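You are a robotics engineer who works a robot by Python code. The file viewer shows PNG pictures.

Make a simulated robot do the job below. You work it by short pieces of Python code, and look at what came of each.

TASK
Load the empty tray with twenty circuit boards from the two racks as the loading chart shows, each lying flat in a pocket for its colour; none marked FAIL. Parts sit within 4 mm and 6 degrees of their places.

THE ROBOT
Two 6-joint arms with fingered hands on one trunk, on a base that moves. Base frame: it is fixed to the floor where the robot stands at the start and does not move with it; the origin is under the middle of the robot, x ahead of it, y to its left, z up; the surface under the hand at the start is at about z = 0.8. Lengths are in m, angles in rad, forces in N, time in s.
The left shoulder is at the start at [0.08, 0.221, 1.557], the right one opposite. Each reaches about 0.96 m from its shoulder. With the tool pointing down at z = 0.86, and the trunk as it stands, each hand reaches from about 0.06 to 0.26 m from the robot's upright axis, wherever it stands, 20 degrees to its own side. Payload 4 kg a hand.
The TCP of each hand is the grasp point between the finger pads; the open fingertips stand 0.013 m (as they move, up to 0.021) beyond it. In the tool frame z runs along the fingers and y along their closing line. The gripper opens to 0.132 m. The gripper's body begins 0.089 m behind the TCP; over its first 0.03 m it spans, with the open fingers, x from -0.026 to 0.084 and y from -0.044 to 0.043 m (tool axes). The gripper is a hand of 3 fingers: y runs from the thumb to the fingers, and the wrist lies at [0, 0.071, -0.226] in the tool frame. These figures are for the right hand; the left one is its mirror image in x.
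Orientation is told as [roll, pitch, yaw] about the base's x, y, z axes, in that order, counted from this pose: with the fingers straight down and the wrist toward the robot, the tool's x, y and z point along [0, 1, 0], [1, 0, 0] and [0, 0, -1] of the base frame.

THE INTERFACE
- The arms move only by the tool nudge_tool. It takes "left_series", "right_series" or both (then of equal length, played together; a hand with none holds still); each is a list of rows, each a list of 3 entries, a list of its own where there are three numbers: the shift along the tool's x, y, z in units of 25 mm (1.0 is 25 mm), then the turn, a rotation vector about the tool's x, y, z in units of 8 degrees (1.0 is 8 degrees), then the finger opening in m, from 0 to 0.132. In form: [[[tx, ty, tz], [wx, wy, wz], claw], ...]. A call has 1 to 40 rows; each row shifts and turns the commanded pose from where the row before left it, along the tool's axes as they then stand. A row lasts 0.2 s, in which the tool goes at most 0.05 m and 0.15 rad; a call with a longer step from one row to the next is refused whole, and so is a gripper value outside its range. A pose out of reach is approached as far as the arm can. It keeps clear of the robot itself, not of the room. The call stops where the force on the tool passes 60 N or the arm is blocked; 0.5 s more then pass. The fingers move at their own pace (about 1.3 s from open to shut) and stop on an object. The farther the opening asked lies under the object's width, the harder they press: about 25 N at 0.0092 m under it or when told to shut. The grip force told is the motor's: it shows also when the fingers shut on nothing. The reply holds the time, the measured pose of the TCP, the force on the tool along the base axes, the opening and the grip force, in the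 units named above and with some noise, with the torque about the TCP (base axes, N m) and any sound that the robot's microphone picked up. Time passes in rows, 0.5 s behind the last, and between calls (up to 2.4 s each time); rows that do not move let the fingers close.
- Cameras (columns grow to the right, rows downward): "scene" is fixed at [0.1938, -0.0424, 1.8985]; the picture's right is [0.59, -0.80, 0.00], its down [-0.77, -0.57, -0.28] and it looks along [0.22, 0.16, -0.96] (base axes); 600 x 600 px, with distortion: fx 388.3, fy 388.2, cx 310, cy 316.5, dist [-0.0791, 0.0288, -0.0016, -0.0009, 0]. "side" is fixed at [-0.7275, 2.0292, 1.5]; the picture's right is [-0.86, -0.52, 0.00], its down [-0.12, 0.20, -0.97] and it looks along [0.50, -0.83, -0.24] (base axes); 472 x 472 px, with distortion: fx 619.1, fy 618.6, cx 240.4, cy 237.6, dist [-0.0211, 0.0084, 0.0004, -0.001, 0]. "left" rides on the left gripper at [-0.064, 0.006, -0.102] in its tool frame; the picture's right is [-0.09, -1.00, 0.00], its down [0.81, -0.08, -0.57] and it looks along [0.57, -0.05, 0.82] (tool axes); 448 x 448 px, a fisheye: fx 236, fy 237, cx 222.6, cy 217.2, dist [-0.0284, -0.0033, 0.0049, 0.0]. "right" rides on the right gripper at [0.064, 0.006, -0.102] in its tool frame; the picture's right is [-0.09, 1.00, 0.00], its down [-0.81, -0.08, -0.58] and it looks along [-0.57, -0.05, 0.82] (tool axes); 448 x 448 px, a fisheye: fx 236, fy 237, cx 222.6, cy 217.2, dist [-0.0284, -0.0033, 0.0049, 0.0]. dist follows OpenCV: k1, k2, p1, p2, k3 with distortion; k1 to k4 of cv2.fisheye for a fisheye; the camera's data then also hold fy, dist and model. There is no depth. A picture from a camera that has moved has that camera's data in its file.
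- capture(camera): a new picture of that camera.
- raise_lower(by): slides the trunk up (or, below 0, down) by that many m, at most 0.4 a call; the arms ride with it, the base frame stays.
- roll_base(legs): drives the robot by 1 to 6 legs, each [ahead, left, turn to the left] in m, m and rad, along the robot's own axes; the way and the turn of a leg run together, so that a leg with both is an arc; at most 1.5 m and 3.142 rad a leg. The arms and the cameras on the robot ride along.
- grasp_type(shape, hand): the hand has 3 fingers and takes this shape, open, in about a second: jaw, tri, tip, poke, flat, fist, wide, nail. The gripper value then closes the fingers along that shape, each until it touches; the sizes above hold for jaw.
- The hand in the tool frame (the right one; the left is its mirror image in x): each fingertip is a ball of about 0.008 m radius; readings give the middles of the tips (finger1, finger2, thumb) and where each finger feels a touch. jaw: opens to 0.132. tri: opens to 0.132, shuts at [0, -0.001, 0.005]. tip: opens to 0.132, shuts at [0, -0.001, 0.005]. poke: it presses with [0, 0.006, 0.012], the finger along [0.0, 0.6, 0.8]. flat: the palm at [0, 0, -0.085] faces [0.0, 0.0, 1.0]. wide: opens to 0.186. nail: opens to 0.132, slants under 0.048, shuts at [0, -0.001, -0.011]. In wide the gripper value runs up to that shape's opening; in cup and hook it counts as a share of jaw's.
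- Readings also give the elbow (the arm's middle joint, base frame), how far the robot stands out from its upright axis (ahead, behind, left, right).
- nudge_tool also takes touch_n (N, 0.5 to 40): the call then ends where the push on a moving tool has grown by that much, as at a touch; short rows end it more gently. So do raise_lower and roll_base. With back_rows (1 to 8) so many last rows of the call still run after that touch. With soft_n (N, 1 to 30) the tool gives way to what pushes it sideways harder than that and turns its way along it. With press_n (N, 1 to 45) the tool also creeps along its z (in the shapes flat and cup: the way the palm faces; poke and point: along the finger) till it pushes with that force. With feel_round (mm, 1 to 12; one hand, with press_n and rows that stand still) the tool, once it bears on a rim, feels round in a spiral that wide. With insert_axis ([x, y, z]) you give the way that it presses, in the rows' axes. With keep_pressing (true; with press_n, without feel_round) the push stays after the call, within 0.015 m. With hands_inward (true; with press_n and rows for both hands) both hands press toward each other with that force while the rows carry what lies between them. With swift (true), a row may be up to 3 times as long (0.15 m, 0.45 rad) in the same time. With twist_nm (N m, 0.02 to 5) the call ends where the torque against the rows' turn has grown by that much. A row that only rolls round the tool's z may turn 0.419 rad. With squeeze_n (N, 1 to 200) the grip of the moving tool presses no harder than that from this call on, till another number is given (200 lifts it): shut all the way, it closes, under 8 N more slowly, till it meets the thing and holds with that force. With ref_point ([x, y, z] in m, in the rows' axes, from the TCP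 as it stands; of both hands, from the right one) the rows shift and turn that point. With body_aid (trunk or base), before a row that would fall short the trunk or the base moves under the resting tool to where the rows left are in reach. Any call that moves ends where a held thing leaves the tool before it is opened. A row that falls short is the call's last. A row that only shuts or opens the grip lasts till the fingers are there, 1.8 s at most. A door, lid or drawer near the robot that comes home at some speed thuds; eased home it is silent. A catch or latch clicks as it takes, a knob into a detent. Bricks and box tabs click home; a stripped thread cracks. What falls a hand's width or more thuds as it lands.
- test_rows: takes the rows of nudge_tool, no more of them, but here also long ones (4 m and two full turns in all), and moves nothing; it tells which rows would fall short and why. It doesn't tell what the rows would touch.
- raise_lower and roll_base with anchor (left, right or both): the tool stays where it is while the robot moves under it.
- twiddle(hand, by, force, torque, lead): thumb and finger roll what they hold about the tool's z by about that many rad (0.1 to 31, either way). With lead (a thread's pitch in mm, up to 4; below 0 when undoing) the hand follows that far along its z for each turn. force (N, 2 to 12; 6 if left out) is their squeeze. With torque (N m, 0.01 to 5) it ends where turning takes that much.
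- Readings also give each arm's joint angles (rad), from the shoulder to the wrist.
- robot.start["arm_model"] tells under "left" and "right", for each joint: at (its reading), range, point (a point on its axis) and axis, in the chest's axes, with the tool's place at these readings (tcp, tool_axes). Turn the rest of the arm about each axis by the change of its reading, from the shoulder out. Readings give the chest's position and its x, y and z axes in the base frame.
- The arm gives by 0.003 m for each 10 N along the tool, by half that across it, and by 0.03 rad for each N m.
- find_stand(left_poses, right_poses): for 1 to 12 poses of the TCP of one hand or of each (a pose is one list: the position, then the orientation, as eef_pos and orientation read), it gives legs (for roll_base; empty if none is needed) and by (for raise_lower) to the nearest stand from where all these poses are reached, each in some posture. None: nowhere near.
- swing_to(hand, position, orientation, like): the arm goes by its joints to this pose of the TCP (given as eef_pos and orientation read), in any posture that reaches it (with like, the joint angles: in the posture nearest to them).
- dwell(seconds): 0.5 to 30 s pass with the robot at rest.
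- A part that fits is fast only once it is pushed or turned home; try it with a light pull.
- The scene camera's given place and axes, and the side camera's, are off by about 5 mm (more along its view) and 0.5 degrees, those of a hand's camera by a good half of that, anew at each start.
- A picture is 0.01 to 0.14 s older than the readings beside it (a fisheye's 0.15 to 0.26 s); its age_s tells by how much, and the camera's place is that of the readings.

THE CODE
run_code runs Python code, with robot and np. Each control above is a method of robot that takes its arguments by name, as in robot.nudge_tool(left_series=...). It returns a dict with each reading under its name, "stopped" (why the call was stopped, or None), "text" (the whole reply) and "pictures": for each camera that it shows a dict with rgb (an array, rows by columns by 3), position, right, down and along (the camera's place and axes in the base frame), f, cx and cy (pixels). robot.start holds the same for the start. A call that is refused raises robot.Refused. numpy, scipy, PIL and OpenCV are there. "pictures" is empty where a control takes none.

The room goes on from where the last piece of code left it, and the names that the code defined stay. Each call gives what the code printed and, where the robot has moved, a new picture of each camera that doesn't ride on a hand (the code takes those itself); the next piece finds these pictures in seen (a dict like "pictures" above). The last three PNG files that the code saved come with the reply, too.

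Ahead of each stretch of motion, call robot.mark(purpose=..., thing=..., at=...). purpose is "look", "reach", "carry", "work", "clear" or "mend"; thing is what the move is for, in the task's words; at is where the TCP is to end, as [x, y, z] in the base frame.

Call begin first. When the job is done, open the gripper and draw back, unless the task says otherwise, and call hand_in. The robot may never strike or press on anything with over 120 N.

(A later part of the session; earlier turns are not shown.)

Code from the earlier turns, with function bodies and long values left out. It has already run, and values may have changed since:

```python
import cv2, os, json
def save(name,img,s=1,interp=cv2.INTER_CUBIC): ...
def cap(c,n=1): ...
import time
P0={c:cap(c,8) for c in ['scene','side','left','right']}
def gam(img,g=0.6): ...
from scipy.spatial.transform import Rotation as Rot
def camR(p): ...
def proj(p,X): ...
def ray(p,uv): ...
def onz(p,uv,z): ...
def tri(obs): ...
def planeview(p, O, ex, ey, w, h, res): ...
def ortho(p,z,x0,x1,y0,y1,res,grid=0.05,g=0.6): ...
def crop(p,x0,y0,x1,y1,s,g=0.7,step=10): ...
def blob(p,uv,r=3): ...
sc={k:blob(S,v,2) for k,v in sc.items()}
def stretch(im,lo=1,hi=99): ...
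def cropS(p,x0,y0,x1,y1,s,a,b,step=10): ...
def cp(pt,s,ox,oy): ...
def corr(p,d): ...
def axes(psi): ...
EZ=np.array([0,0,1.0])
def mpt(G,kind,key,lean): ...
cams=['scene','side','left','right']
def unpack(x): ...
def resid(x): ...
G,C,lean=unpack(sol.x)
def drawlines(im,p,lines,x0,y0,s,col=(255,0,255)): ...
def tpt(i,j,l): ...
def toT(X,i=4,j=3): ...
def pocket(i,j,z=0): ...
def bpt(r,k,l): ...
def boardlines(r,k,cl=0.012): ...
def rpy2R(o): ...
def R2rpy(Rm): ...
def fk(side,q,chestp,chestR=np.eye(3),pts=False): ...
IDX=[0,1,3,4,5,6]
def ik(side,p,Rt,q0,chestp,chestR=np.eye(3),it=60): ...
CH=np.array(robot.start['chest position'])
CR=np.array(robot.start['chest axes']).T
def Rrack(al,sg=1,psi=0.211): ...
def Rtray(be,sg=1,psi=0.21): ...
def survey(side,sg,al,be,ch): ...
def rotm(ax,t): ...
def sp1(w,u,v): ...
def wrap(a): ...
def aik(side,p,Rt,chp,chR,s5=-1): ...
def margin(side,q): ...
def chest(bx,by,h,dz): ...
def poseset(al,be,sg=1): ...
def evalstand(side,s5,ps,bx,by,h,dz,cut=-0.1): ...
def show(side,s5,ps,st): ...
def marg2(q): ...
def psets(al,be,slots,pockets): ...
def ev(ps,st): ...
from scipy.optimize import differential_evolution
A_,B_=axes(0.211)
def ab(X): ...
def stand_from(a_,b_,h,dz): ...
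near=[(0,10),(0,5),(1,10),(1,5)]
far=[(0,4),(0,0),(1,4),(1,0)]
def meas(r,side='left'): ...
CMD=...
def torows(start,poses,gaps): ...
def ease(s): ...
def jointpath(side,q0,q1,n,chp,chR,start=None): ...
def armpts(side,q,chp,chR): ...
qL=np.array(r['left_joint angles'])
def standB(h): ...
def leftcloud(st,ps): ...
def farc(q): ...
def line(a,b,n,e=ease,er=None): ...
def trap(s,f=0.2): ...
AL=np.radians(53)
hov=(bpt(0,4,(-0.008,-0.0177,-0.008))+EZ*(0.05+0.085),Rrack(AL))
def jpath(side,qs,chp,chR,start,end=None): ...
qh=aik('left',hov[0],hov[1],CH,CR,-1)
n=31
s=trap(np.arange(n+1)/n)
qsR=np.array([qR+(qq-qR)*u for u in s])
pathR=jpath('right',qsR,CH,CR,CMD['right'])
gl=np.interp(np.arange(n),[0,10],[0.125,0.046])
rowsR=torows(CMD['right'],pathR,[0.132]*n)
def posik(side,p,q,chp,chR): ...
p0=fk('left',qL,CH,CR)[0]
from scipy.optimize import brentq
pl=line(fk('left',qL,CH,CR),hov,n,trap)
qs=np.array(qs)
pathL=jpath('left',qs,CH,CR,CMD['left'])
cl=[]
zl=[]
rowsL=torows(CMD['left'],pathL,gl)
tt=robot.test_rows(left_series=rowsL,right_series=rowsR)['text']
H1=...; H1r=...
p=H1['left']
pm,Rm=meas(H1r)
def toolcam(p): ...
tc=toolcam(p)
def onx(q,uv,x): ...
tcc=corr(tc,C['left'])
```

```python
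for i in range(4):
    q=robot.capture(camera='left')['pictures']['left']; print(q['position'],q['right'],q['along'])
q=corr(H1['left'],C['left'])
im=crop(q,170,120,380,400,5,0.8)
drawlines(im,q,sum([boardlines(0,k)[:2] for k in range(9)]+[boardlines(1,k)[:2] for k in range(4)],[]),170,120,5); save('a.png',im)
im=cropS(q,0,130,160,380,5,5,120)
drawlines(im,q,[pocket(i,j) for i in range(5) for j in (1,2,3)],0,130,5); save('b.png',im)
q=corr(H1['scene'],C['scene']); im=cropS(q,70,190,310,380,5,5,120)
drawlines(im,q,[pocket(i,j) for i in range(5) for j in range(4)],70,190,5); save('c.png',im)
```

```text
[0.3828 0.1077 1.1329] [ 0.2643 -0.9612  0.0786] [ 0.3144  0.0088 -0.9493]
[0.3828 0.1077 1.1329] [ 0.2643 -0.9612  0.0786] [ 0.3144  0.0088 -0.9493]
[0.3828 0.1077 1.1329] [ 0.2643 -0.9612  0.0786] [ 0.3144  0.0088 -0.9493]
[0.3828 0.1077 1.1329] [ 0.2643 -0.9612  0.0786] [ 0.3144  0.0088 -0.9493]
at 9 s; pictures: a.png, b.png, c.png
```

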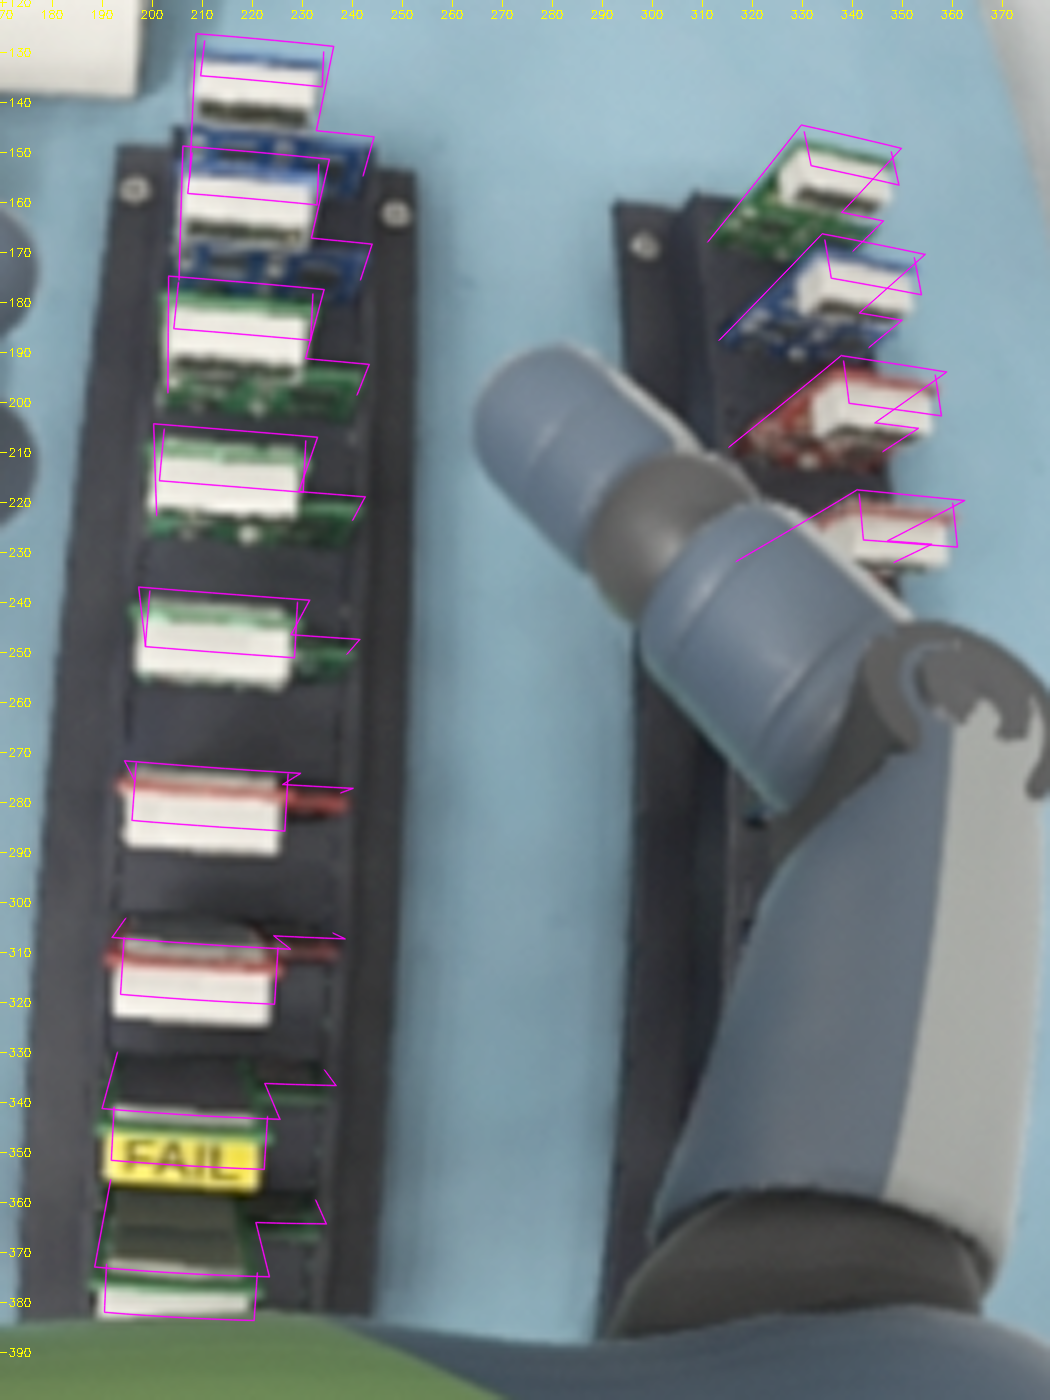

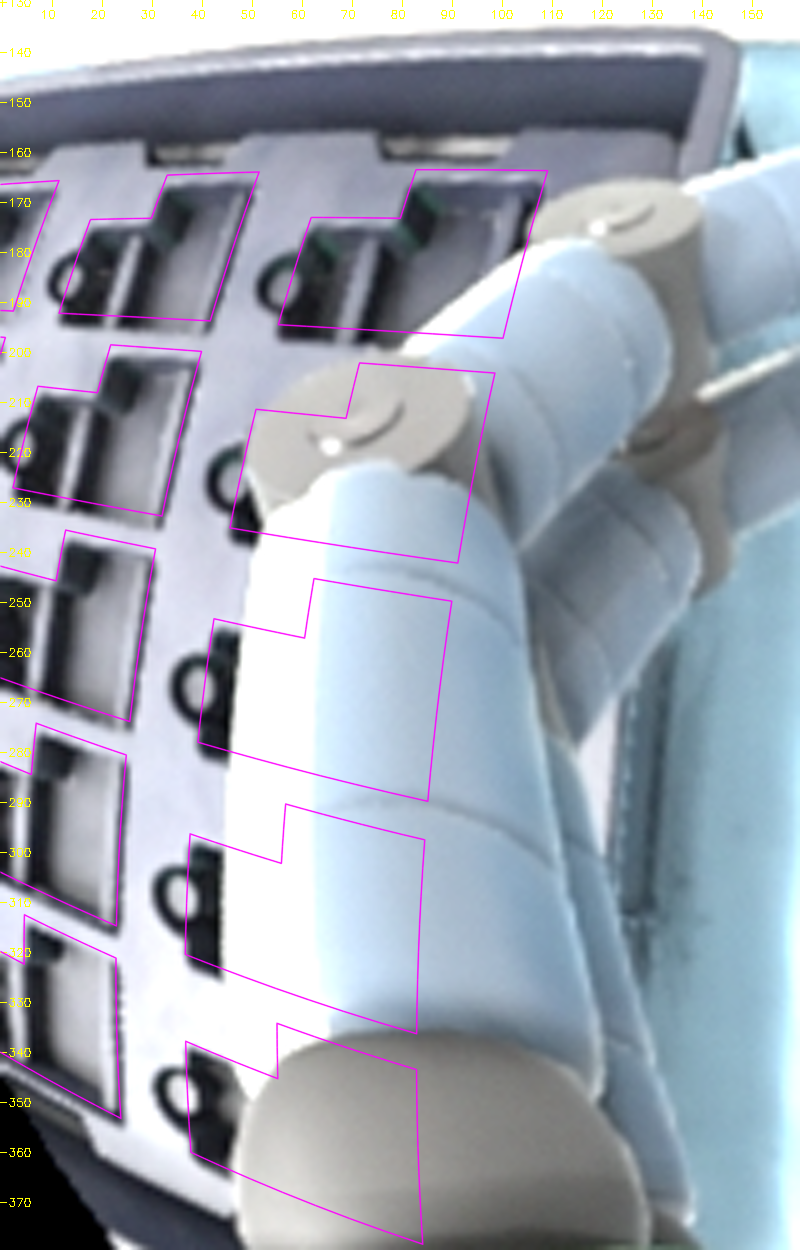

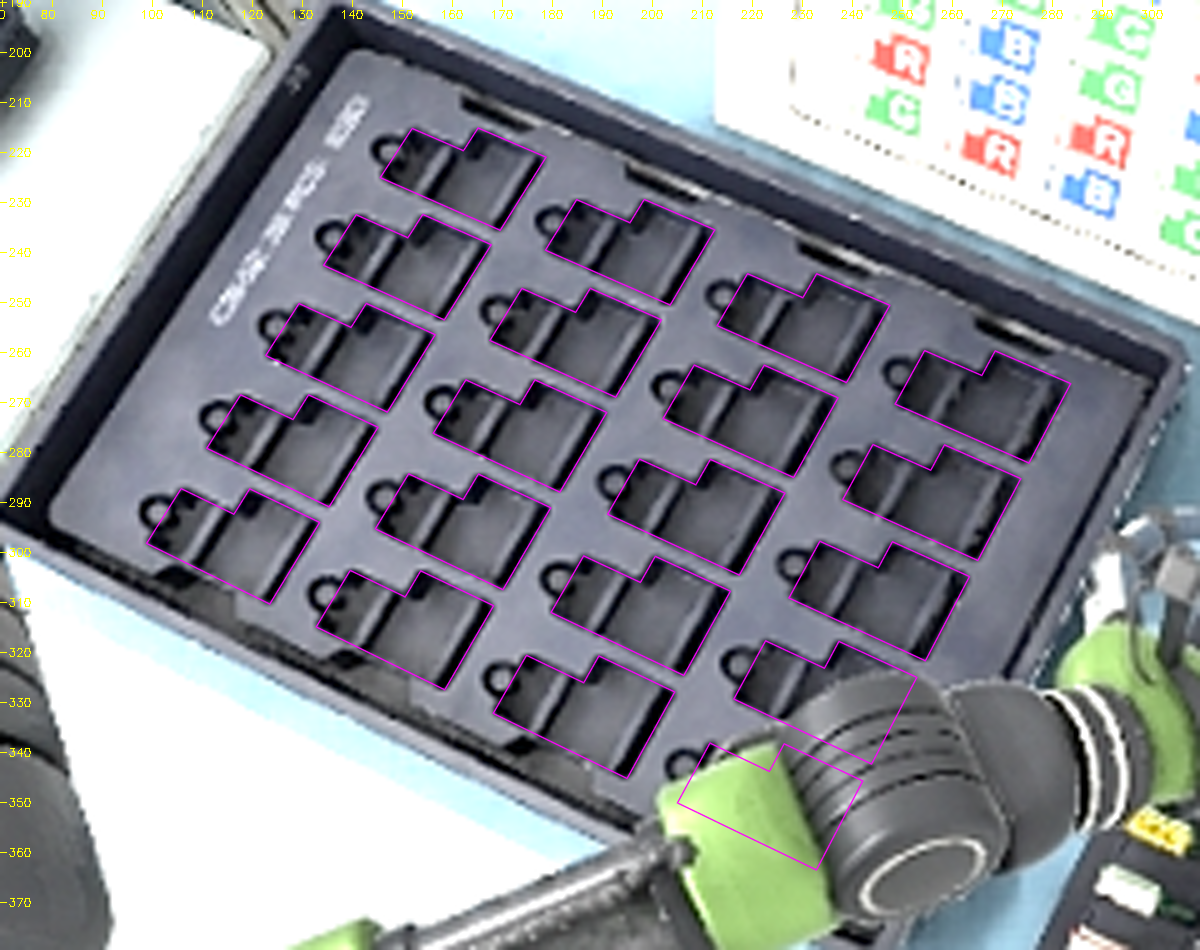

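```python
from scipy.ndimage import map_coordinates, gaussian_filter
SH=dict(tabw=0.0354,W=0.0521,tabl=0.039,Lb=0.084,c0=0.0026,c1=0.0146,cw=0.031,cn=0.0118,pw=0.0552,pl=0.0881,pls=0.0499,ptw=0.0377,pa=0.0658,pb=0.1206,La=0.3712,Ls=0.0916,zs=-0.0823,sa=-0.1791,sb=-0.0059,pitch=0.0358,rf=0.008)
SK=list(SH); NS=len(SK)
def V(k):
    v=np.zeros(NS+1); v[SK.index(k)]=1; return v
def K_(c):
    v=np.zeros(NS+1); v[-1]=c; return v
def P3(*a): return np.array([x if isinstance(x,np.ndarray) else K_(x) for x in a])
def shv(sh): return np.array([sh[k] for k in SK]+[1.0])
TH=0.0008
def boxE(lo,hi): return (P3(*lo),P3(*hi))
CONN=boxE((-V('c1'),-V('cw')/2,TH),(-V('c0'),V('cw')/2,V('cn')))
TAB=boxE((-V('tabl'),-V('tabw')/2,-TH),(0,V('tabw')/2,TH))
WIDE=boxE((-V('Lb'),V('tabw')/2-V('W'),-TH),(-V('tabl'),V('tabw')/2,TH))
PLATE=boxE((-V('Lb')+K_(0.002),-V('cw')/2,-0.0038),(-V('c0'),V('cw')/2,-TH))
def sil_edges(box,camloc,sv,skip=lambda a,b,ax:False):
    lo,hi=box[0]@sv,box[1]@sv; out=[]
    for ax in range(3):
        o=[i for i in range(3) if i!=ax]
        for s1 in (0,1):
            for s2 in (0,1):
                f1=(camloc[o[0]]>hi[o[0]]) if s1 else (camloc[o[0]]<lo[o[0]])
                f2=(camloc[o[1]]>hi[o[1]]) if s2 else (camloc[o[1]]<lo[o[1]])
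                if f1==f2: continue
                a=np.zeros((3,NS+1)); a[o[0]]=box[s1][o[0]]; a[o[1]]=box[s2][o[1]]; b=a.copy(); a[ax]=box[0][ax]; b[ax]=box[1][ax]
                if not skip(a@sv,b@sv,ax): out.append((a,b,(lo+hi)/2))
    return out
def seg_box(o,X,lo,hi):
    d=X-o
    with np.errstate(divide='ignore',invalid='ignore'):
        t1=(lo-o)/d; t2=(hi-o)/d
    tn=np.minimum(t1,t2).max(1); tf=np.maximum(t1,t2).min(1)
    return (tn<tf)&(tf>0)&(tn<1-0.0012/np.linalg.norm(d,axis=1))
def fingerballs(tips):
    out=[]
    for k,t in enumerate(tips):
        t=np.array(t); sg=1 if k<2 else -1; y=abs(t[1])
        if k<2: dip=[t[0],0.0437+0.78*(y-0.0313),-0.0162]; pip=[t[0],0.0497+0.42*(y-0.0313),-0.049]
        else: dip=[t[0],-(0.039+0.8*(y-0.032)),-0.0182]; pip=[t[0],-(0.0525+0.4*(y-0.032)),-0.047]
        base=[t[0],sg*0.028,-0.092]
        for a,b,r0,r1 in ((t,dip,0.008,0.009),(dip,pip,0.0105,0.0115),(pip,base,0.012,0.012)):
            for u in np.linspace(0,1,8): out.append(np.r_[np.array(a)*(1-u)+np.array(b)*u,r0*(1-u)+r1*u])
    return np.array(out)
def occl_balls(o,X,balls,marg=0.002):
    d=X-o; Ln=np.linalg.norm(d,axis=1); d=d/Ln[:,None]; c=balls[:,:3]-o
    t=d@c.T; dist2=(c*c).sum(1)[None]-t*t
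    return ((dist2<(balls[:,3][None]*1+marg)**2)&(t>0)&(t<Ln[:,None]+0.004)).any(1)
COL={}
for r_,row in enumerate(['BBGGGRRGGRG','GBRRGBBBBRG']):
    for k,c in enumerate(row): COL[(r_,k)]=c
FAILS={(0,7),(1,8)}
CHART=['RRBG','BGGR','GBGB','RBRG','GRBG']
def chan(p,name):
    if 'ch' not in p: p['ch']={}
    if name not in p['ch']:
        f=p['rgbf']; r_,g,b=f[...,0],f[...,1],f[...,2]
        im={'w':f.min(2),'l':f.mean(2),'G':g-(r_+b)/2,'R':r_-(g+b)/2,'B':b-(r_+g)/2}[name]
        p['ch'][name]=gaussian_filter(im,0.5)
    return p['ch'][name]
def rackR(psi):
    a,b=axes(psi); return np.array([EZ,b,-a]).T
def trayR(psi):
    a,b=axes(psi); return np.array([b,-a,EZ]).T
def pocket_edges(i,j):
    o=P3(V('pb')*(3-j),-V('pa')*(4-i),0)
    c=[P3(v,-u if isinstance(u,np.ndarray) else 0,0)+o for u,v in [(0,0),(V('pw'),0),(V('pw'),V('pls')),(V('ptw'),V('pls')),(V('ptw'),V('pl')),(0,V('pl'))]]
    e4a=c[4]; e4b=c[4]*0.8+c[5]*0.2; e5a=c[4]*0.2+c[5]*0.8
    return [(c[0],c[1]),(c[1],c[2]),(c[2],c[3]),(c[3],c[4]),(e4a,e4b),(e5a,c[5]),(c[5],c[0])]
def find_edges(p,q,Rm,pos,edges,sv,channel,rng,vis,step=2.0,thr=6,kind='sil'):
    # edges: (a,b,inside point or None); returns samples (M, uv, normal, strength)
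    img=chan(p,channel); out=[]
    for a,b,ins in edges:
        A0,B0=Rm@(a@sv)+pos,Rm@(b@sv)+pos; ua,ub=proj(q,A0),proj(q,B0); Lp=np.linalg.norm(ua-ub)
        if Lp<4.5: continue
        m=max(1,int((Lp-3.5)/step)); m=min(m,14); e=1.8/Lp; t=np.linspace(e,1-e,m) if m>1 else np.array([0.5])
        X=A0+(B0-A0)*t[:,None]; ok=vis(X)
        if not ok.any(): continue
        t=t[ok]; X=X[ok]; uv=proj(q,X); tg=proj(q,X+(B0-A0)*0.01)-uv; tg/=np.linalg.norm(tg,axis=1,keepdims=True); nr=np.c_[tg[:,1],-tg[:,0]]
        if kind=='sil':
            I=Rm@ins+pos; din=proj(q,X+(I-X)*0.02)-uv; nr*=np.sign((nr*din).sum(1))[:,None]   # toward the bright side
        else:
            dd=np.cross(B0-A0,Rm[:,2]); dd/=np.linalg.norm(dd); din=proj(q,X+dd*ins*0.0005)-uv; nr*=np.sign((nr*din).sum(1))[:,None]
        ss=np.arange(-rng-0.5,rng+0.51,0.25); prof=0
        for w in (-0.8,0,0.8):
            pp=uv[:,None]+nr[:,None]*ss[None,:,None]+tg[:,None]*w
            prof=prof+map_coordinates(img,[pp[...,1],pp[...,0]],order=1,mode='nearest')/3
        g=prof[:,4:]-prof[:,:-4]; sm=ss[2:-2]
        for k in range(len(t)):
            gk=g[k]; j=np.argmax(gk*np.exp(-0.25*(sm/rng)**2))
            lo_,hi_=max(0,j-2),min(len(sm),j+3); j=lo_+np.argmax(gk[lo_:hi_])
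            if j<1 or j>len(sm)-2 or gk[j]<thr: continue
            lo_,hi_=max(0,j-4),min(len(sm),j+5); w=np.clip(gk[lo_:hi_]-0.6*gk[j],0,None); s0=(w*sm[lo_:hi_]).sum()/w.sum()
            out.append((a+(b-a)*t[k],uv[k]+nr[k]*s0,nr[k],gk[j]))
    return out
def tip_edges(p,qtool,tips,rng=4):
    # silhouette points of the fingertip balls (outer half), polarity free
    out=[]; f=gaussian_filter(p['rgbf'],(0.6,0.6,0)); balls=fingerballs(tips)
    for k,t in enumerate(tips):
        t=np.array(t); dirn=np.array([0,-0.5 if k<2 else 0.3,0.87]); v=t-qtool['position']; dist=np.linalg.norm(v); v/=dist
        e1=dirn-v*(v@dirn); e1/=np.linalg.norm(e1); e2=np.cross(v,e1)
        for an in np.radians(np.arange(-70,71,10)):
            d=e1*np.cos(an)+e2*np.sin(an); d=d*np.sqrt(1-(0.008/dist)**2)-v*0.008/dist
            X=t+0.008*d; uv=proj(qtool,X); nr=proj(qtool,t+0.0085*d)-uv; nr/=np.linalg.norm(nr)
            ss=np.arange(-rng-0.5,rng+0.51,0.25); pp=uv+nr*ss[:,None]
            prof=np.stack([map_coordinates(f[...,c],[pp[:,1],pp[:,0]],order=1) for c in range(3)],1)
            g=np.linalg.norm(prof[4:]-prof[:-4],axis=1); sm=ss[2:-2]; j=np.argmax(g)
            if j<1 or j>len(sm)-2 or g[j]<14: continue
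            lo_,hi_=max(0,j-4),min(len(sm),j+5); w=np.clip(g[lo_:hi_]-0.6*g[j],0,None); s0=(w*sm[lo_:hi_]).sum()/w.sum()
            out.append((t,d,uv+nr*s0,nr))
    return out
# nominal mount, averaged from the two views so far
def mount_of(p,r):
    pm,Rm=meas(r); return Rm.T@(p['position']-pm),camR(p)@Rm
print(mount_of(P0['left'],robot.start),mount_of(H1['left'],H1r))
te=tip_edges(H1['left'],tcc,H1r['left_fingertips'])
im=crop(H1['left'],130,140,330,250,7,0.8)
for t,d,uv,nr in te:
    cv2.circle(im,tuple(((uv-[130,140]+0.5)*7).astype(int)),2,(255,0,0),-1); cv2.circle(im,tuple(((proj(tcc,t+0.008*d)-[130,140]+0.5)*7).astype(int)),1,(255,255,0),-1)
save('a.png',im)
```

```text
(array([-0.0627,  0.0067, -0.1029]), array([[-0.0905, -0.9959,  0.0026],
       [ 0.816 , -0.0757, -0.573 ],
       [ 0.5709, -0.0497,  0.8195]])) (array([-0.0621,  0.008 , -0.1016]), array([[-0.0941, -0.9956, -0.0007],
       [ 0.8136, -0.0765, -0.5764],
       [ 0.5738, -0.0548,  0.8172]]))
at 9 s; pictures: a.png
```

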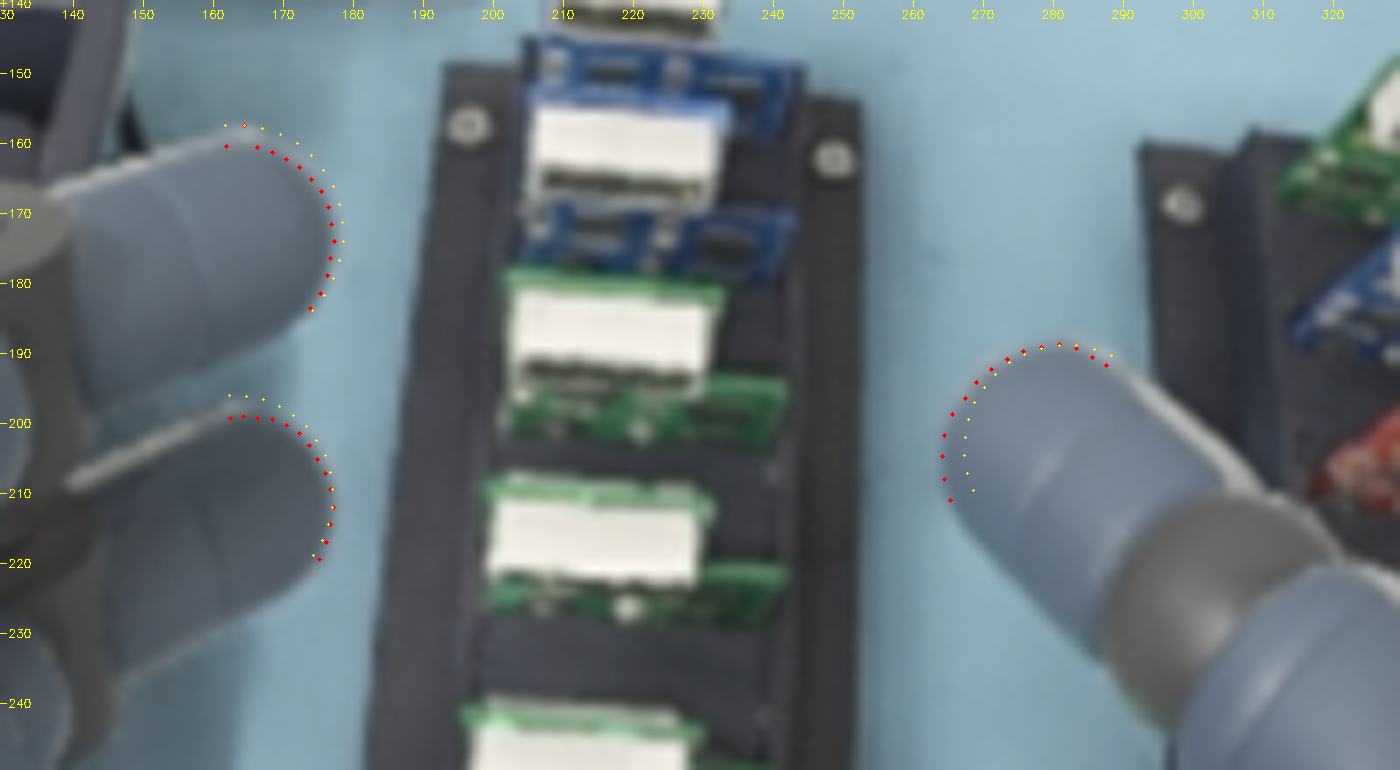

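```python
class Par:
    def __init__(s): s.v={}; s.p0={}; s.sg={}
    def add(s,k,v,sg):
        v=np.atleast_1d(np.array(v,float)); s.v[k]=v.copy(); s.p0[k]=v.copy(); s.sg[k]=np.broadcast_to(np.array(sg,float),v.shape).copy()
PR=Par()
PR.add('sh',[SH[k] for k in SK],[0.001,0.001,0.002,0.002,0.0007,0.001,0.001,0.001,0.001,0.001,0.001,0.001,0.001,0.002,0.004,0.002,0.003,0.003,0.002,0.001,0.0005])
for r_ in (0,1):
    PR.add('rack%d'%r_,list(bpt(r_,0,(0,-0.0177,0))[:2])+[0.211],[0.02,0.02,0.02])
    for k in range(11): PR.add('b%d_%d'%(r_,k),[0,0],[0.0006,0.0005])
PR.add('rz',[0.8945],0.02); PR.add('tray',[G['tx'],G['ty'],G['tz'],G['tp']],0.02); PR.add('rth',[0.009],0.001)
for c in cams:
    PR.add('m_'+c,np.zeros(6),(1 if c in('scene','side') else 0.6)*np.array([0.004,0.004,0.008,0.007,0.007,0.007])); PR.v['m_'+c]=C[c].copy()
def svec(v): return np.r_[v['sh'],1.0]
def objpose(v,o):
    if o[0]=='tray': return trayR(v['tray'][3]),v['tray'][:3]
    if o[0]=='rack':
        x=v['rack%d'%o[1]]; return rackR(x[2]),np.array([x[0],x[1],v['rz'][0]])
    if o[0]=='b':
        Rm,p=objpose(v,('rack',o[1])); d=v['b%d_%d'%(o[1],o[2])]
        return Rm@rotm([0,1,0],-d[0]/0.08),p+Rm@np.array([0,d[1],d[0]+o[2]*v['sh'][SK.index('pitch')]])
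MNT=(np.array([-0.0624,0.0073,-0.1022]),None)
u,s_,vt=np.linalg.svd(mount_of(P0['left'],robot.start)[1]+mount_of(H1['left'],H1r)[1]); MNT=(MNT[0],u@vt)
def toolcam(v=None):
    q={k:P0['left'][k] for k in ('f','fy','cx','cy','dist','model')}; q['position']=MNT[0]; q['right'],q['down'],q['along']=MNT[1]
    return corr(q,(v or PR.v)['m_left'])
VIEWS={}
def viewcam(v,name):
    w=VIEWS[name]; q={k:w['p'][k] for k in ('f','fy','cx','cy','dist','model','position','right','down','along')}
    return corr(q,v['m_'+w['cam']]+(v['v_'+name] if 'v_'+name in v else 0))
def addview(name,cam,p,r,present,tips=True,pockets=None,held=None):
    VIEWS[name]=dict(cam=cam,p=p,r=r,present=set(present),E={},Pt=[],T=[],usetips=tips and cam=='left',pockets=pockets if pockets is not None else [(i,j) for i in range(5) for j in range(4)],held=held,mask=None)
    if cam in('left','right'): PR.add('v_'+name,np.zeros(6),[0.0004]*3+[0.0012]*3)
def visfn(v,name,q):
    w=VIEWS[name]; sv=svec(v); o=q['position']; boxes=[]
    for (r_,k) in w['present']:
        Rm,p=objpose(v,('b',r_,k)); boxes+=[(Rm,p,b[0]@sv,b[1]@sv) for b in (CONN,TAB,WIDE,PLATE)]
    for r_ in (0,1):
        Rm,p=objpose(v,('rack',r_)); boxes.append((Rm,p,np.array([-0.085,-0.04,-0.012]),np.array([-0.056,0.024,0.375])))
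    Rm,p=objpose(v,('tray',))
    for lo,hi in (((-0.057,-0.36,-0.03),(-0.043,0.038,0.025)),((0.515,-0.36,-0.03),(0.532,0.038,0.025)),((-0.057,0.026,-0.03),(0.532,0.038,0.025)),((-0.057,-0.36,-0.03),(0.532,-0.345,0.025))):
        boxes.append((Rm,p,np.array(lo),np.array(hi)))
    balls=None
    if w['cam'] in('left','right'):
        pm,Rt=meas(w['r'],w['cam']); balls=fingerballs(w['r'][w['cam']+'_fingertips']); balls[:,:3]=balls[:,:3]@Rt.T+pm
        if w['held'] is not None:
            Rh,ph=w['held']; boxes+=[(Rt@Rh,Rt@ph+pm,b[0]@sv-0.0015,b[1]@sv+0.0015) for b in (CONN,TAB,WIDE,PLATE)]
    elif w['cam']=='scene':
        bb=[]
        for sd in('left','right'):
            X,rad=armpts(sd,w['r'][sd+'_joint angles'],np.array(w['r']['chest position']),np.array(w['r']['chest axes']).T); bb.append(np.c_[X,rad+0.012])
        balls=np.concatenate(bb)
    def vis(X):
        uv=proj(q,X); H_,W_=w['p']['rgb'].shape[:2]
        ok=(uv[:,0]>5)&(uv[:,1]>5)&(uv[:,0]<W_-6)&(uv[:,1]<H_-6)
        if q['model']=='fisheye': ok&=(np.hypot(uv[:,0]-q['cx'],uv[:,1]-q['cy'])<235)&(uv[:,1]<372)
        if not ok.any(): return ok
        if balls is not None: ok&=~occl_balls(o,X,balls)
        for Rm,p,lo,hi in boxes:
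            if not ok.any(): break
            ok&=~seg_box(Rm.T@(o-p),(X-p)@Rm,lo+0.0002,hi-0.0002)
        return ok
    return vis
def pack(e): return dict(M=np.array([x[0] for x in e]),uv=np.array([x[1] for x in e]),nr=np.array([x[2] for x in e]),g=np.array([x[3] for x in e]))
def detect(name,rng=2.0):
    v=PR.v; w=VIEWS[name]; q=viewcam(v,name); sv=svec(v); vis=visfn(v,name,q); w['E']={}
    for (r_,k) in w['present']:
        if (r_,k) in FAILS: continue
        Rm,p=objpose(v,('b',r_,k)); cl=Rm.T@(q['position']-p)
        if w['cam']!='scene' and np.linalg.norm(cl)>0.33: continue
        ed=sil_edges(CONN,cl,sv,skip=lambda a,b,ax:max(a[2],b[2])<0.002)
        e=find_edges(w['p'],q,Rm,p,ed,sv,'w',rng,vis,thr=14)
        if e: w['E'][('b',r_,k)]=pack(e)
    Rm,p=objpose(v,('tray',)); ed=[]
    for i,j in w['pockets']:
        if w['cam']!='scene' and np.linalg.norm(tpt(i,j,(0.03,0.04,0))-q['position'])>0.45: continue
        ed+=[(a,b,1) for a,b in pocket_edges(i,j)]
    e=find_edges(w['p'],q,Rm,p,ed,sv,'l',rng,vis,step=4,thr=5,kind='flat')
    if e: w['E'][('tray',)]=pack(e)
    if w['usetips']: w['T']=tip_edges(w['p'],toolcam(),w['r']['left_fingertips'],rng=3.5)
def addscrew(name,r_,nm,uv,rad):
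    M=P3(V('zs'),V('sb')+V('Ls')/2*(1 if nm[1]=='l' else -1),-V('sa')-V('La')/2*(1 if nm[0]=='f' else -1))
    VIEWS[name]['Pt'].append((('rack',r_),M,blob(VIEWS[name]['p'],uv,rad)))
def viewres(v,name,split=False):
    w=VIEWS[name]; q=viewcam(v,name); sv=svec(v); out={}
    for o,e in w['E'].items():
        Rm,p=objpose(v,o); out[o]=((proj(q,(e['M']@sv)@Rm.T+p)-e['uv'])*e['nr']).sum(1)/(0.8 if o[0]=='tray' else 0.6)
    pr=[]
    for o,M,uv in w['Pt']:
        Rm,p=objpose(v,o); pr+=list((proj(q,Rm@(M@sv)+p)-uv)/0.35)
    out['pts']=np.array(pr)
    if w['T']:
        T=w['T']; t=np.array([x[0] for x in T]); d=np.array([x[1] for x in T]); rad=np.where(t[:,1]<0,v['rth'][0],v['sh'][SK.index('rf')])
        out['tips']=((proj(toolcam(v),t+rad[:,None]*d)-np.array([x[2] for x in T]))*np.array([x[3] for x in T])).sum(1)/2.0
    return out if split else np.concatenate(list(out.values()))
def solve(keys,names,it=6,cov=False):
    sizes=[len(PR.v[k]) for k in keys]; off=np.r_[0,np.cumsum(sizes)]
    def dep(k,nm):
        w=VIEWS[nm]
        if k.startswith('v_'): return k[2:]==nm
        if k.startswith('m_'): return k[2:]==w['cam']
        if k[0]=='b': return ('b',)+tuple(map(int,k[1:].split('_'))) in w['E']
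        return True
    for _ in range(it):
        H=np.zeros((off[-1],off[-1])); g=np.zeros(off[-1])
        for nm in names:
            r0=viewres(PR.v,nm)
            if len(r0)==0: continue
            J=np.zeros((len(r0),off[-1]))
            for ki,k in enumerate(keys):
                if not dep(k,nm): continue
                for i in range(sizes[ki]):
                    v=dict(PR.v); v[k]=v[k].copy(); v[k][i]+=1e-5; J[:,off[ki]+i]=(viewres(v,nm)-r0)/1e-5
            wt=1/(1+(r0/1.5)**2); H+=J.T@(J*wt[:,None]); g+=J.T@(wt*r0)
        sg=np.concatenate([PR.sg[k] for k in keys]); d0=np.concatenate([PR.v[k]-PR.p0[k] for k in keys])
        H+=np.diag(1/sg**2); g+=d0/sg**2; dx=-np.linalg.solve(H,g)
        for ki,k in enumerate(keys): PR.v[k]=PR.v[k]+dx[off[ki]:off[ki+1]]
    sd=np.sqrt(np.diag(np.linalg.inv(H))); return {k:sd[off[i]:off[i+1]] for i,k in enumerate(keys)}
def report(names):
    for nm in names:
        o=viewres(PR.v,nm,True); b=[x for k,x in o.items() if k[0]=='b']
        f=lambda x:'%d:%.2f'%(len(x),np.sqrt(np.median(x**2))*1.48) if len(x) else '-'
        print(nm,'boards',f(np.concatenate(b) if b else np.array([])),'tray',f(o.get(('tray',),np.array([]))),'pts',f(o['pts']),'tips',f(o.get('tips',np.array([]))),PR.v.get('v_'+nm,''))
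def showview(name,x0,y0,x1,y1,s,g=0.6):
    w=VIEWS[name]; q=viewcam(PR.v,name); sv=svec(PR.v); im=crop(w['p'],x0,y0,x1,y1,s,g,20)
    for o,e in w['E'].items():
        Rm,p=objpose(PR.v,o); pu=proj(q,(e['M']@sv)@Rm.T+p)
        for a,b in zip(pu,e['uv']):
            cv2.circle(im,tuple(((b-[x0,y0]+0.5)*s).astype(int)),2,(255,0,0),-1); cv2.circle(im,tuple(((a-[x0,y0]+0.5)*s).astype(int)),1,(0,255,255),-1)
    return im
PRESENT={(r_,k) for r_ in (0,1) for k in range(11)}
addview('L0','left',P0['left'],robot.start,PRESENT); addview('R0','right',P0['right'],robot.start,PRESENT)
addview('S0','scene',P0['scene'],robot.start,PRESENT,pockets=[]); addview('S1','scene',H1['scene'],H1r,PRESENT); addview('L1','left',H1['left'],H1r,PRESENT)
for k,v in sc.items(): addscrew('S0',int(k[0])-1,k[1:],v,2)
for a in [(1,'fl',(242,36),7),(1,'fr',(265.5,115),7),(1,'nl',(3,167),3),(1,'nr',(28,210.5),3)]: addscrew('R0',*a)
for a in [(1,'fl',(203,51.5),7),(0,'fr',(214,134),7)]: addscrew('L0',*a)
for a in [(0,'fl',(196.5,157.5),4),(0,'fr',(249,162),4),(1,'fl',(298.5,168.5),4)]: addscrew('L1',*a)
t=time.time()
for nm in ('L0','R0','S0','S1'): detect(nm)
gk=lambda:[k for k in PR.v if k!='m_side']
solve(gk(),list(VIEWS),3); report(VIEWS)
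for rng in (3.5,2.0):
    for nm in VIEWS: detect(nm,rng if nm=='L1' else 2.0)
    sd=solve(gk(),list(VIEWS),4); report(VIEWS)
print(time.time()-t)
def summary(sd):
    print({k:round(float(x),4) for k,x in zip(SK,PR.v['sh'])})
    for k in ('rack0','rack1','rz','tray','rth','m_left','m_scene'):
        if k in sd: print(k,PR.v[k],'+-',sd[k])
    print(np.array([[PR.v['b%d_%d'%(r_,k)] for k in range(11)] for r_ in (0,1)]).transpose(0,2,1).round(4)*1000)
summary(sd)
save('a.png',showview('L1',0,120,380,390,4)); save('b.png',showview('L0',190,170,448,390,5))
```

```text
L0 boards 141:0.26 tray 35:0.42 pts 4:1.84 tips 16:0.49 [-0.0001  0.0001 -0.     -0.0004 -0.0001 -0.    ]
R0 boards 158:0.20 tray - pts 8:2.56 tips - [-0.      0.      0.     -0.      0.0004  0.0001]
S0 boards 68:0.21 tray - pts 16:1.32 tips - 
S1 boards 54:0.25 tray 241:0.23 pts - tips - 
L1 boards - tray - pts 6:1.32 tips - [-0.      0.0001  0.      0.0004  0.0001 -0.0001]
L0 boards 151:0.56 tray 38:0.48 pts 4:3.89 tips 34:0.32 [-0.0004  0.0003 -0.0003 -0.001  -0.0004  0.0002]
R0 boards 158:0.19 tray - pts 8:2.25 tips - [-0.      0.0001  0.     -0.      0.0004  0.    ]
S0 boards 69:0.28 tray - pts 16:0.61 tips - 
S1 boards 55:0.21 tray 247:0.19 pts - tips - 
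L1 boards 123:0.91 tray 65:0.32 pts 6:1.21 tips 34:0.52 [-0.      0.0005  0.0003  0.0018  0.0006 -0.0005]
L0 boards 146:0.63 tray 39:0.56 pts 4:4.36 tips 42:0.46 [-0.0005  0.0005 -0.0003 -0.0009 -0.0004  0.0002]
R0 boards 158:0.21 tray - pts 8:2.26 tips - [-0.      0.0001  0.     -0.0001  0.0005  0.    ]
S0 boards 72:0.27 tray - pts 16:0.77 tips - 
S1 boards 57:0.23 tray 251:0.19 pts - tips - 
L1 boards 122:0.60 tray 65:0.30 pts 6:1.40 tips 42:0.62 [ 0.      0.0006  0.0004  0.002   0.0005 -0.0006]
8.611346244812012
{'tabw': 0.0354, 'W': 0.0521, 'tabl': 0.039, 'Lb': 0.084, 'c0': 0.0029, 'c1': 0.0139, 'cw': 0.0311, 'cn': 0.0118, 'pw': 0.0562, 'pl': 0.0885, 'pls': 0.0514, 'ptw': 0.0395, 'pa': 0.0649, 'pb': 0.1189, 'La': 0.3685, 'Ls': 0.086, 'zs': -0.0817, 'sa': -0.1799, 'sb': -0.0086, 'pitch': 0.036, 'rf': 0.0077}
rack0 [0.5751 0.1389 0.2023] +- [0.0011 0.0006 0.0025]
rack1 [ 0.6091 -0.0258  0.2026] +- [0.0011 0.0006 0.0024]
rz [0.895] +- [0.001]
tray [0.2004 0.2286 0.8381 0.2025] +- [0.0012 0.0011 0.0011 0.0026]
rth [0.0083] +- [0.0004]
m_left [ 0.0015 -0.0002  0.0018  0.0001 -0.0057 -0.0067] +- [0.0004 0.0004 0.0007 0.002  0.0015 0.002 ]
m_scene [-0.0034  0.0031  0.0134  0.0018  0.001   0.0002] +- [0.003  0.0028 0.003  0.0026 0.0027 0.0021]
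[[[ 0.6 -0.1 -0.5 -0.5  0.3  1.   0.5  0.  -0.1 -0.1 -0.3]
  [-0.7 -0.2 -0.1  0.   0.1  0.1 -0.   0.   0.   0.   0. ]]

 [[ 0.2  0.2 -0.  -0.2 -0.1 -0.1  0.2  0.1  0.   0.1 -0. ]
  [ 0.6  0.3  0.2  0.2  0.1 -0.1 -0.1 -0.1  0.   0.  -0.1]]]
at 9 s; pictures: a.png, b.png
```

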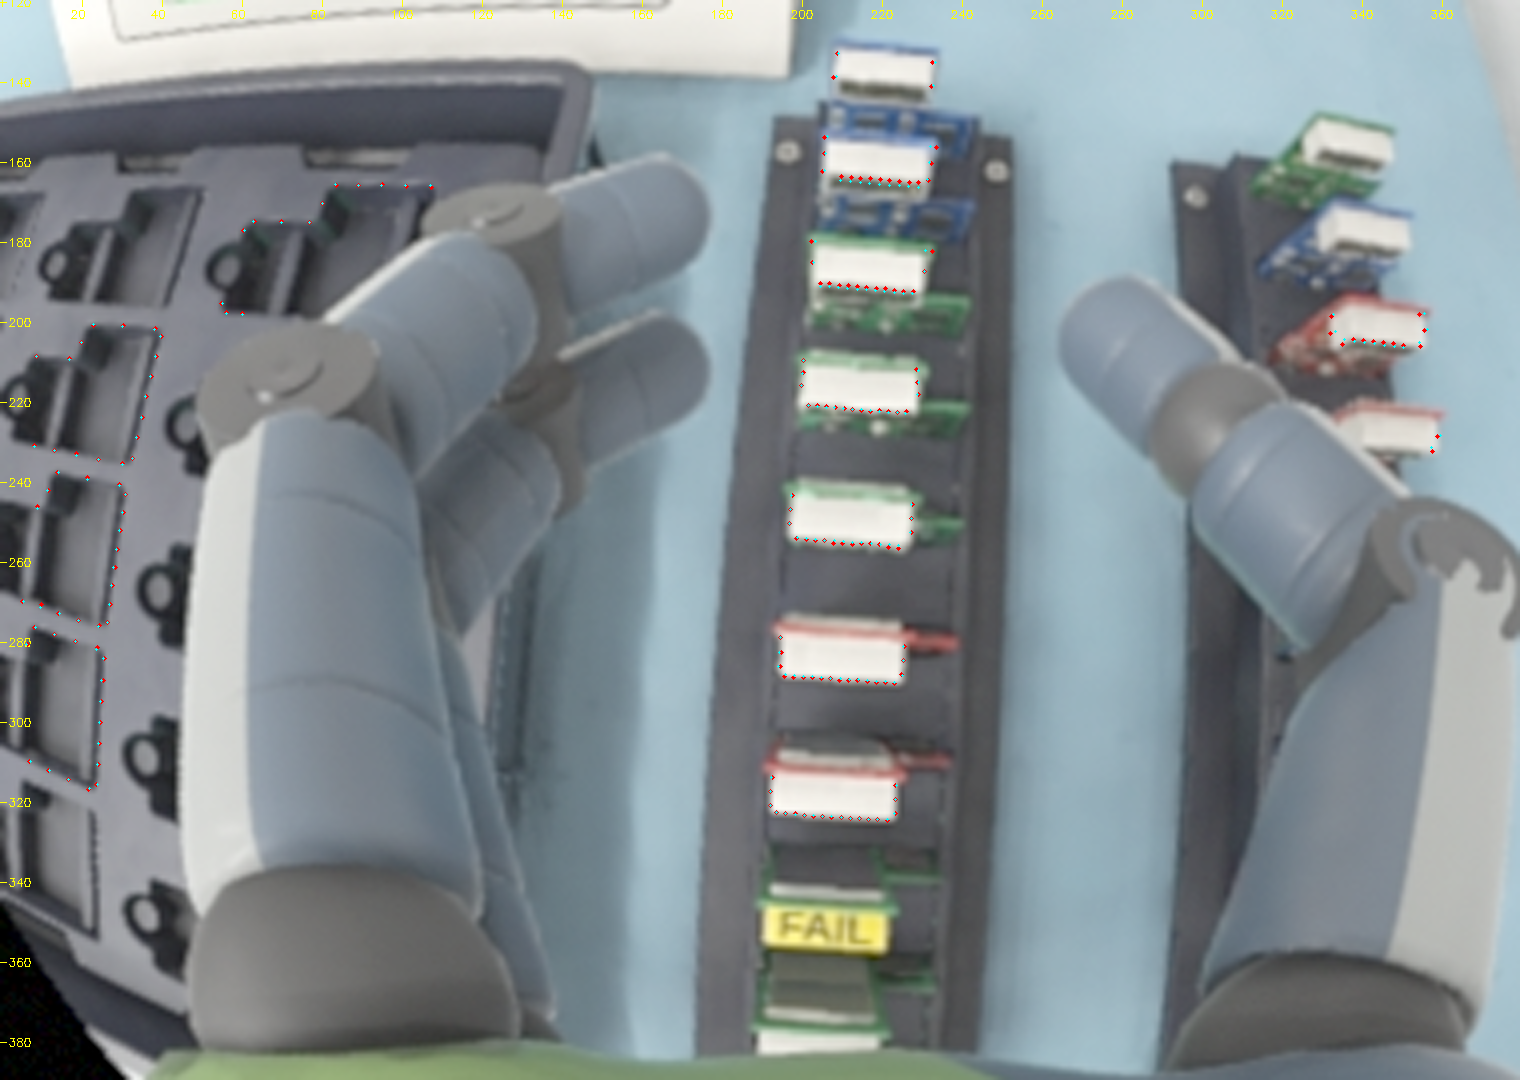

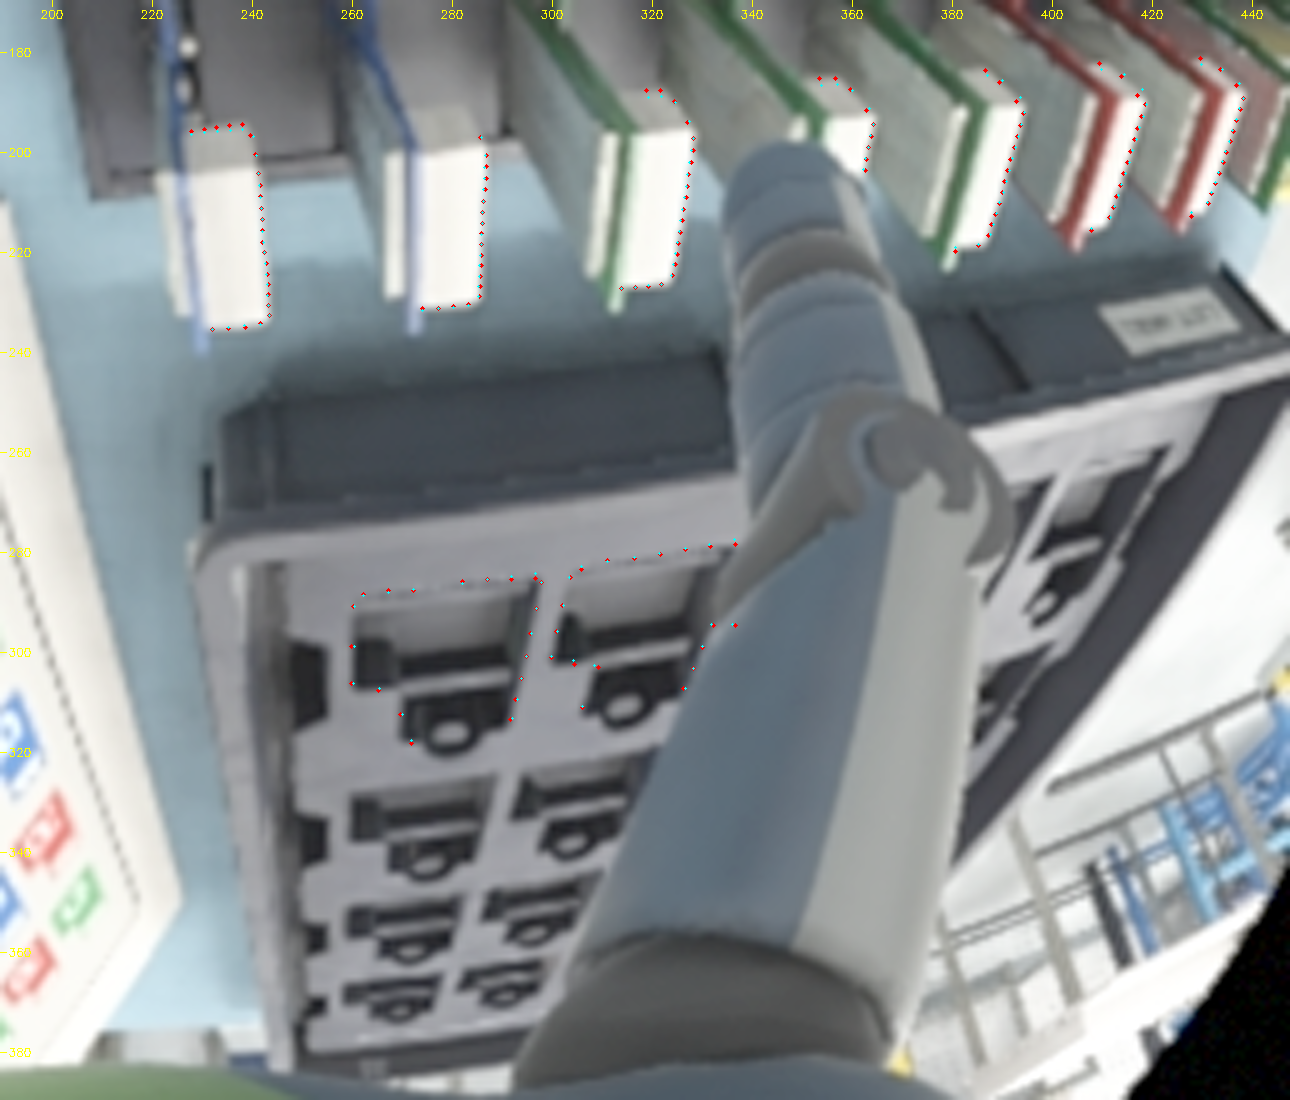

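```python
def grip_R(al,skew=np.radians(13.7)):
    # tool axes in the board frame (l, w, n)
    z=np.array([-np.cos(al),0,-np.sin(al)]); y0=np.array([0,1.0,0]); x0=np.cross(y0,z)
    y=np.cos(skew)*y0+np.sin(skew)*x0; x=np.cross(y,z); return np.array([x,y,z]).T
GC=np.array([-0.0058,-0.0005,0.0048])   # pinch centre in the tool frame
GB=np.array([-0.0082,0,0.0072])         # pinch centre in the board frame
def tool_from_board(Rb,pb,al,gb=GB):
    Rt=Rb@grip_R(al); return pb+Rb@gb-Rt@GC,Rt
def seat(i,j,v=None):
    v=v or PR.v; sh=dict(zip(SK,v['sh'])); Rm,p=objpose(v,('tray',))
    return Rm,p+Rm@np.array([sh['pb']*(3-j)+sh['pl']-(sh['pl']-sh['Lb'])/2,-sh['pa']*(4-i)-sh['ptw']/2,-0.0045])
def psets2(al,tilt,slots,pockets):
    ps=[]
    for r_,k in slots:
        Rb,pb=objpose(PR.v,('b',r_,k))
        for h in (0,0.07): ps.append(tool_from_board(Rb,pb+EZ*h,al))
    for i,j in pockets:
        Rb,pb=seat(i,j)
        for h in (0.007,0.04): ps.append(tool_from_board(Rb@rotm([0,1,0],-tilt),pb+EZ*h,al))
    return ps
Rb,pb=objpose(PR.v,('b',0,4)); print(tool_from_board(Rb,pb,AL),Rrack(AL))
for al in (45,50,55,60):
    ps=psets2(np.radians(al),np.radians(5),far,[(i,j) for i in (0,4) for j in (2,3)])
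    for dz in (-0.04,-0.07,-0.09,-0.11,-0.13):
        cp_,cR=chest(0,0,0,dz); qs=np.array([aik('left',p,Rt,cp_,cR,-1) for p,Rt in ps]); qs[:,6]%=2*np.pi
        print(al,dz,round(ev(ps,(0,0,0,dz)),3),qs.min(0)[IDX].round(2),qs.max(0)[IDX].round(2))
for al in (50,55):
    ps=psets2(np.radians(al),np.radians(5),near,[(i,j) for i in (0,4) for j in (0,1)])
    r_=differential_evolution(lambda v:-ev(ps,stand_from(v[0],v[1],0.0,v[2])),[(-0.45,0.0),(0.0,0.4),(-0.5,0.03)],popsize=8,maxiter=25,seed=1,tol=1e-3,polish=False); print(al,r_.x,-r_.fun)
```

```text
(array([0.4196, 0.1062, 0.885 ]), array([[-0.5219, -0.334 ,  0.7849],
       [-0.3488,  0.9233,  0.161 ],
       [-0.7785, -0.1898, -0.5983]])) [[-0.5885 -0.2094  0.7809]
 [-0.126   0.9778  0.1673]
 [-0.7986  0.     -0.6018]]
45 -0.04 -0.258 [-0.91 -0.54  1.04 -0.87 -1.73  1.2 ] [ 1.55  0.26  2.01  0.94 -0.17  3.26]
45 -0.07 -0.107 [-0.91 -0.55  1.18 -0.74 -1.8   1.36] [ 1.55  0.23  2.1   0.83 -0.25  3.11]
45 -0.09 -0.027 [-0.91 -0.56  1.26 -0.67 -1.84  1.44] [ 1.55  0.22  2.16  0.81 -0.3   3.03]
45 -0.11 -0.035 [-0.91 -0.56  1.33 -0.61 -1.88  1.51] [ 1.55  0.2   2.22  0.81 -0.35  3.04]
45 -0.13 -0.075 [-0.91 -0.56  1.4  -0.56 -1.92  1.57] [ 1.55  0.2   2.28  0.83 -0.41  3.08]
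50 -0.04 -0.515 [-0.94 -0.55  1.14 -1.18 -1.68  0.93] [ 1.54  0.21  1.97  1.17 -0.04  3.52]
50 -0.07 -0.322 [-0.94 -0.57  1.27 -1.   -1.75  1.15] [ 1.54  0.19  2.07  0.96 -0.12  3.32]
50 -0.09 -0.215 [-0.94 -0.58  1.34 -0.91 -1.79  1.26] [ 1.54  0.18  2.13  0.86 -0.17  3.22]
50 -0.11 -0.123 [-0.94 -0.59  1.41 -0.83 -1.83  1.36] [ 1.54  0.17  2.19  0.78 -0.23  3.13]
50 -0.13 -0.089 [-0.94 -0.59  1.48 -0.76 -1.87  1.44] [ 1.54  0.16  2.25  0.79 -0.28  3.09]
55 -0.04 -1.732 [-0.98 -0.56  1.16 -2.57 -1.63  0.52] [ 1.52  0.17  1.97  1.52 -0.1   4.73]
55 -0.07 -0.732 [-0.98 -0.58  1.29 -1.57 -1.69  0.82] [ 1.52  0.15  2.07  1.24 -0.05  3.73]
55 -0.09 -0.422 [-0.98 -0.59  1.38 -1.17 -1.73  0.99] [ 1.52  0.14  2.13  1.07 -0.07  3.42]
55 -0.11 -0.31 [-0.98 -0.6   1.45 -1.07 -1.77  1.14] [ 1.52  0.13  2.2   0.94 -0.12  3.31]
55 -0.13 -0.21 [-0.98 -0.61  1.52 -0.98 -1.82  1.26] [ 1.52  0.13  2.25  0.83 -0.17  3.21]
60 -0.04 -1.766 [-1.   -0.59  1.09 -2.64 -1.56  0.03] [ 1.5   0.13  2.02  1.97 -0.11  4.77]
60 -0.07 -1.524 [-1.   -0.61  1.24 -2.41 -1.62  0.35] [ 1.5   0.11  2.12  1.66 -0.13  4.53]
60 -0.09 -1.241 [-1.   -0.62  1.32 -2.13 -1.67  0.58] [ 1.5   0.1   2.18  1.44 -0.13  4.24]
60 -0.11 -0.822 [-1.   -0.62  1.4  -1.71 -1.71  0.78] [ 1.5   0.1   2.24  1.24 -0.11  3.82]
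60 -0.13 -0.391 [-1.   -0.63  1.48 -1.24 -1.76  0.97] [ 1.5   0.11  2.3   1.07 -0.11  3.39]
50 [-0.1387  0.0547 -0.2444] 0.005111888880453996
55 [-0.1555  0.0445 -0.2537] 0.01495849329424992
at 9 s; pictures: none, as the robot has not moved
```

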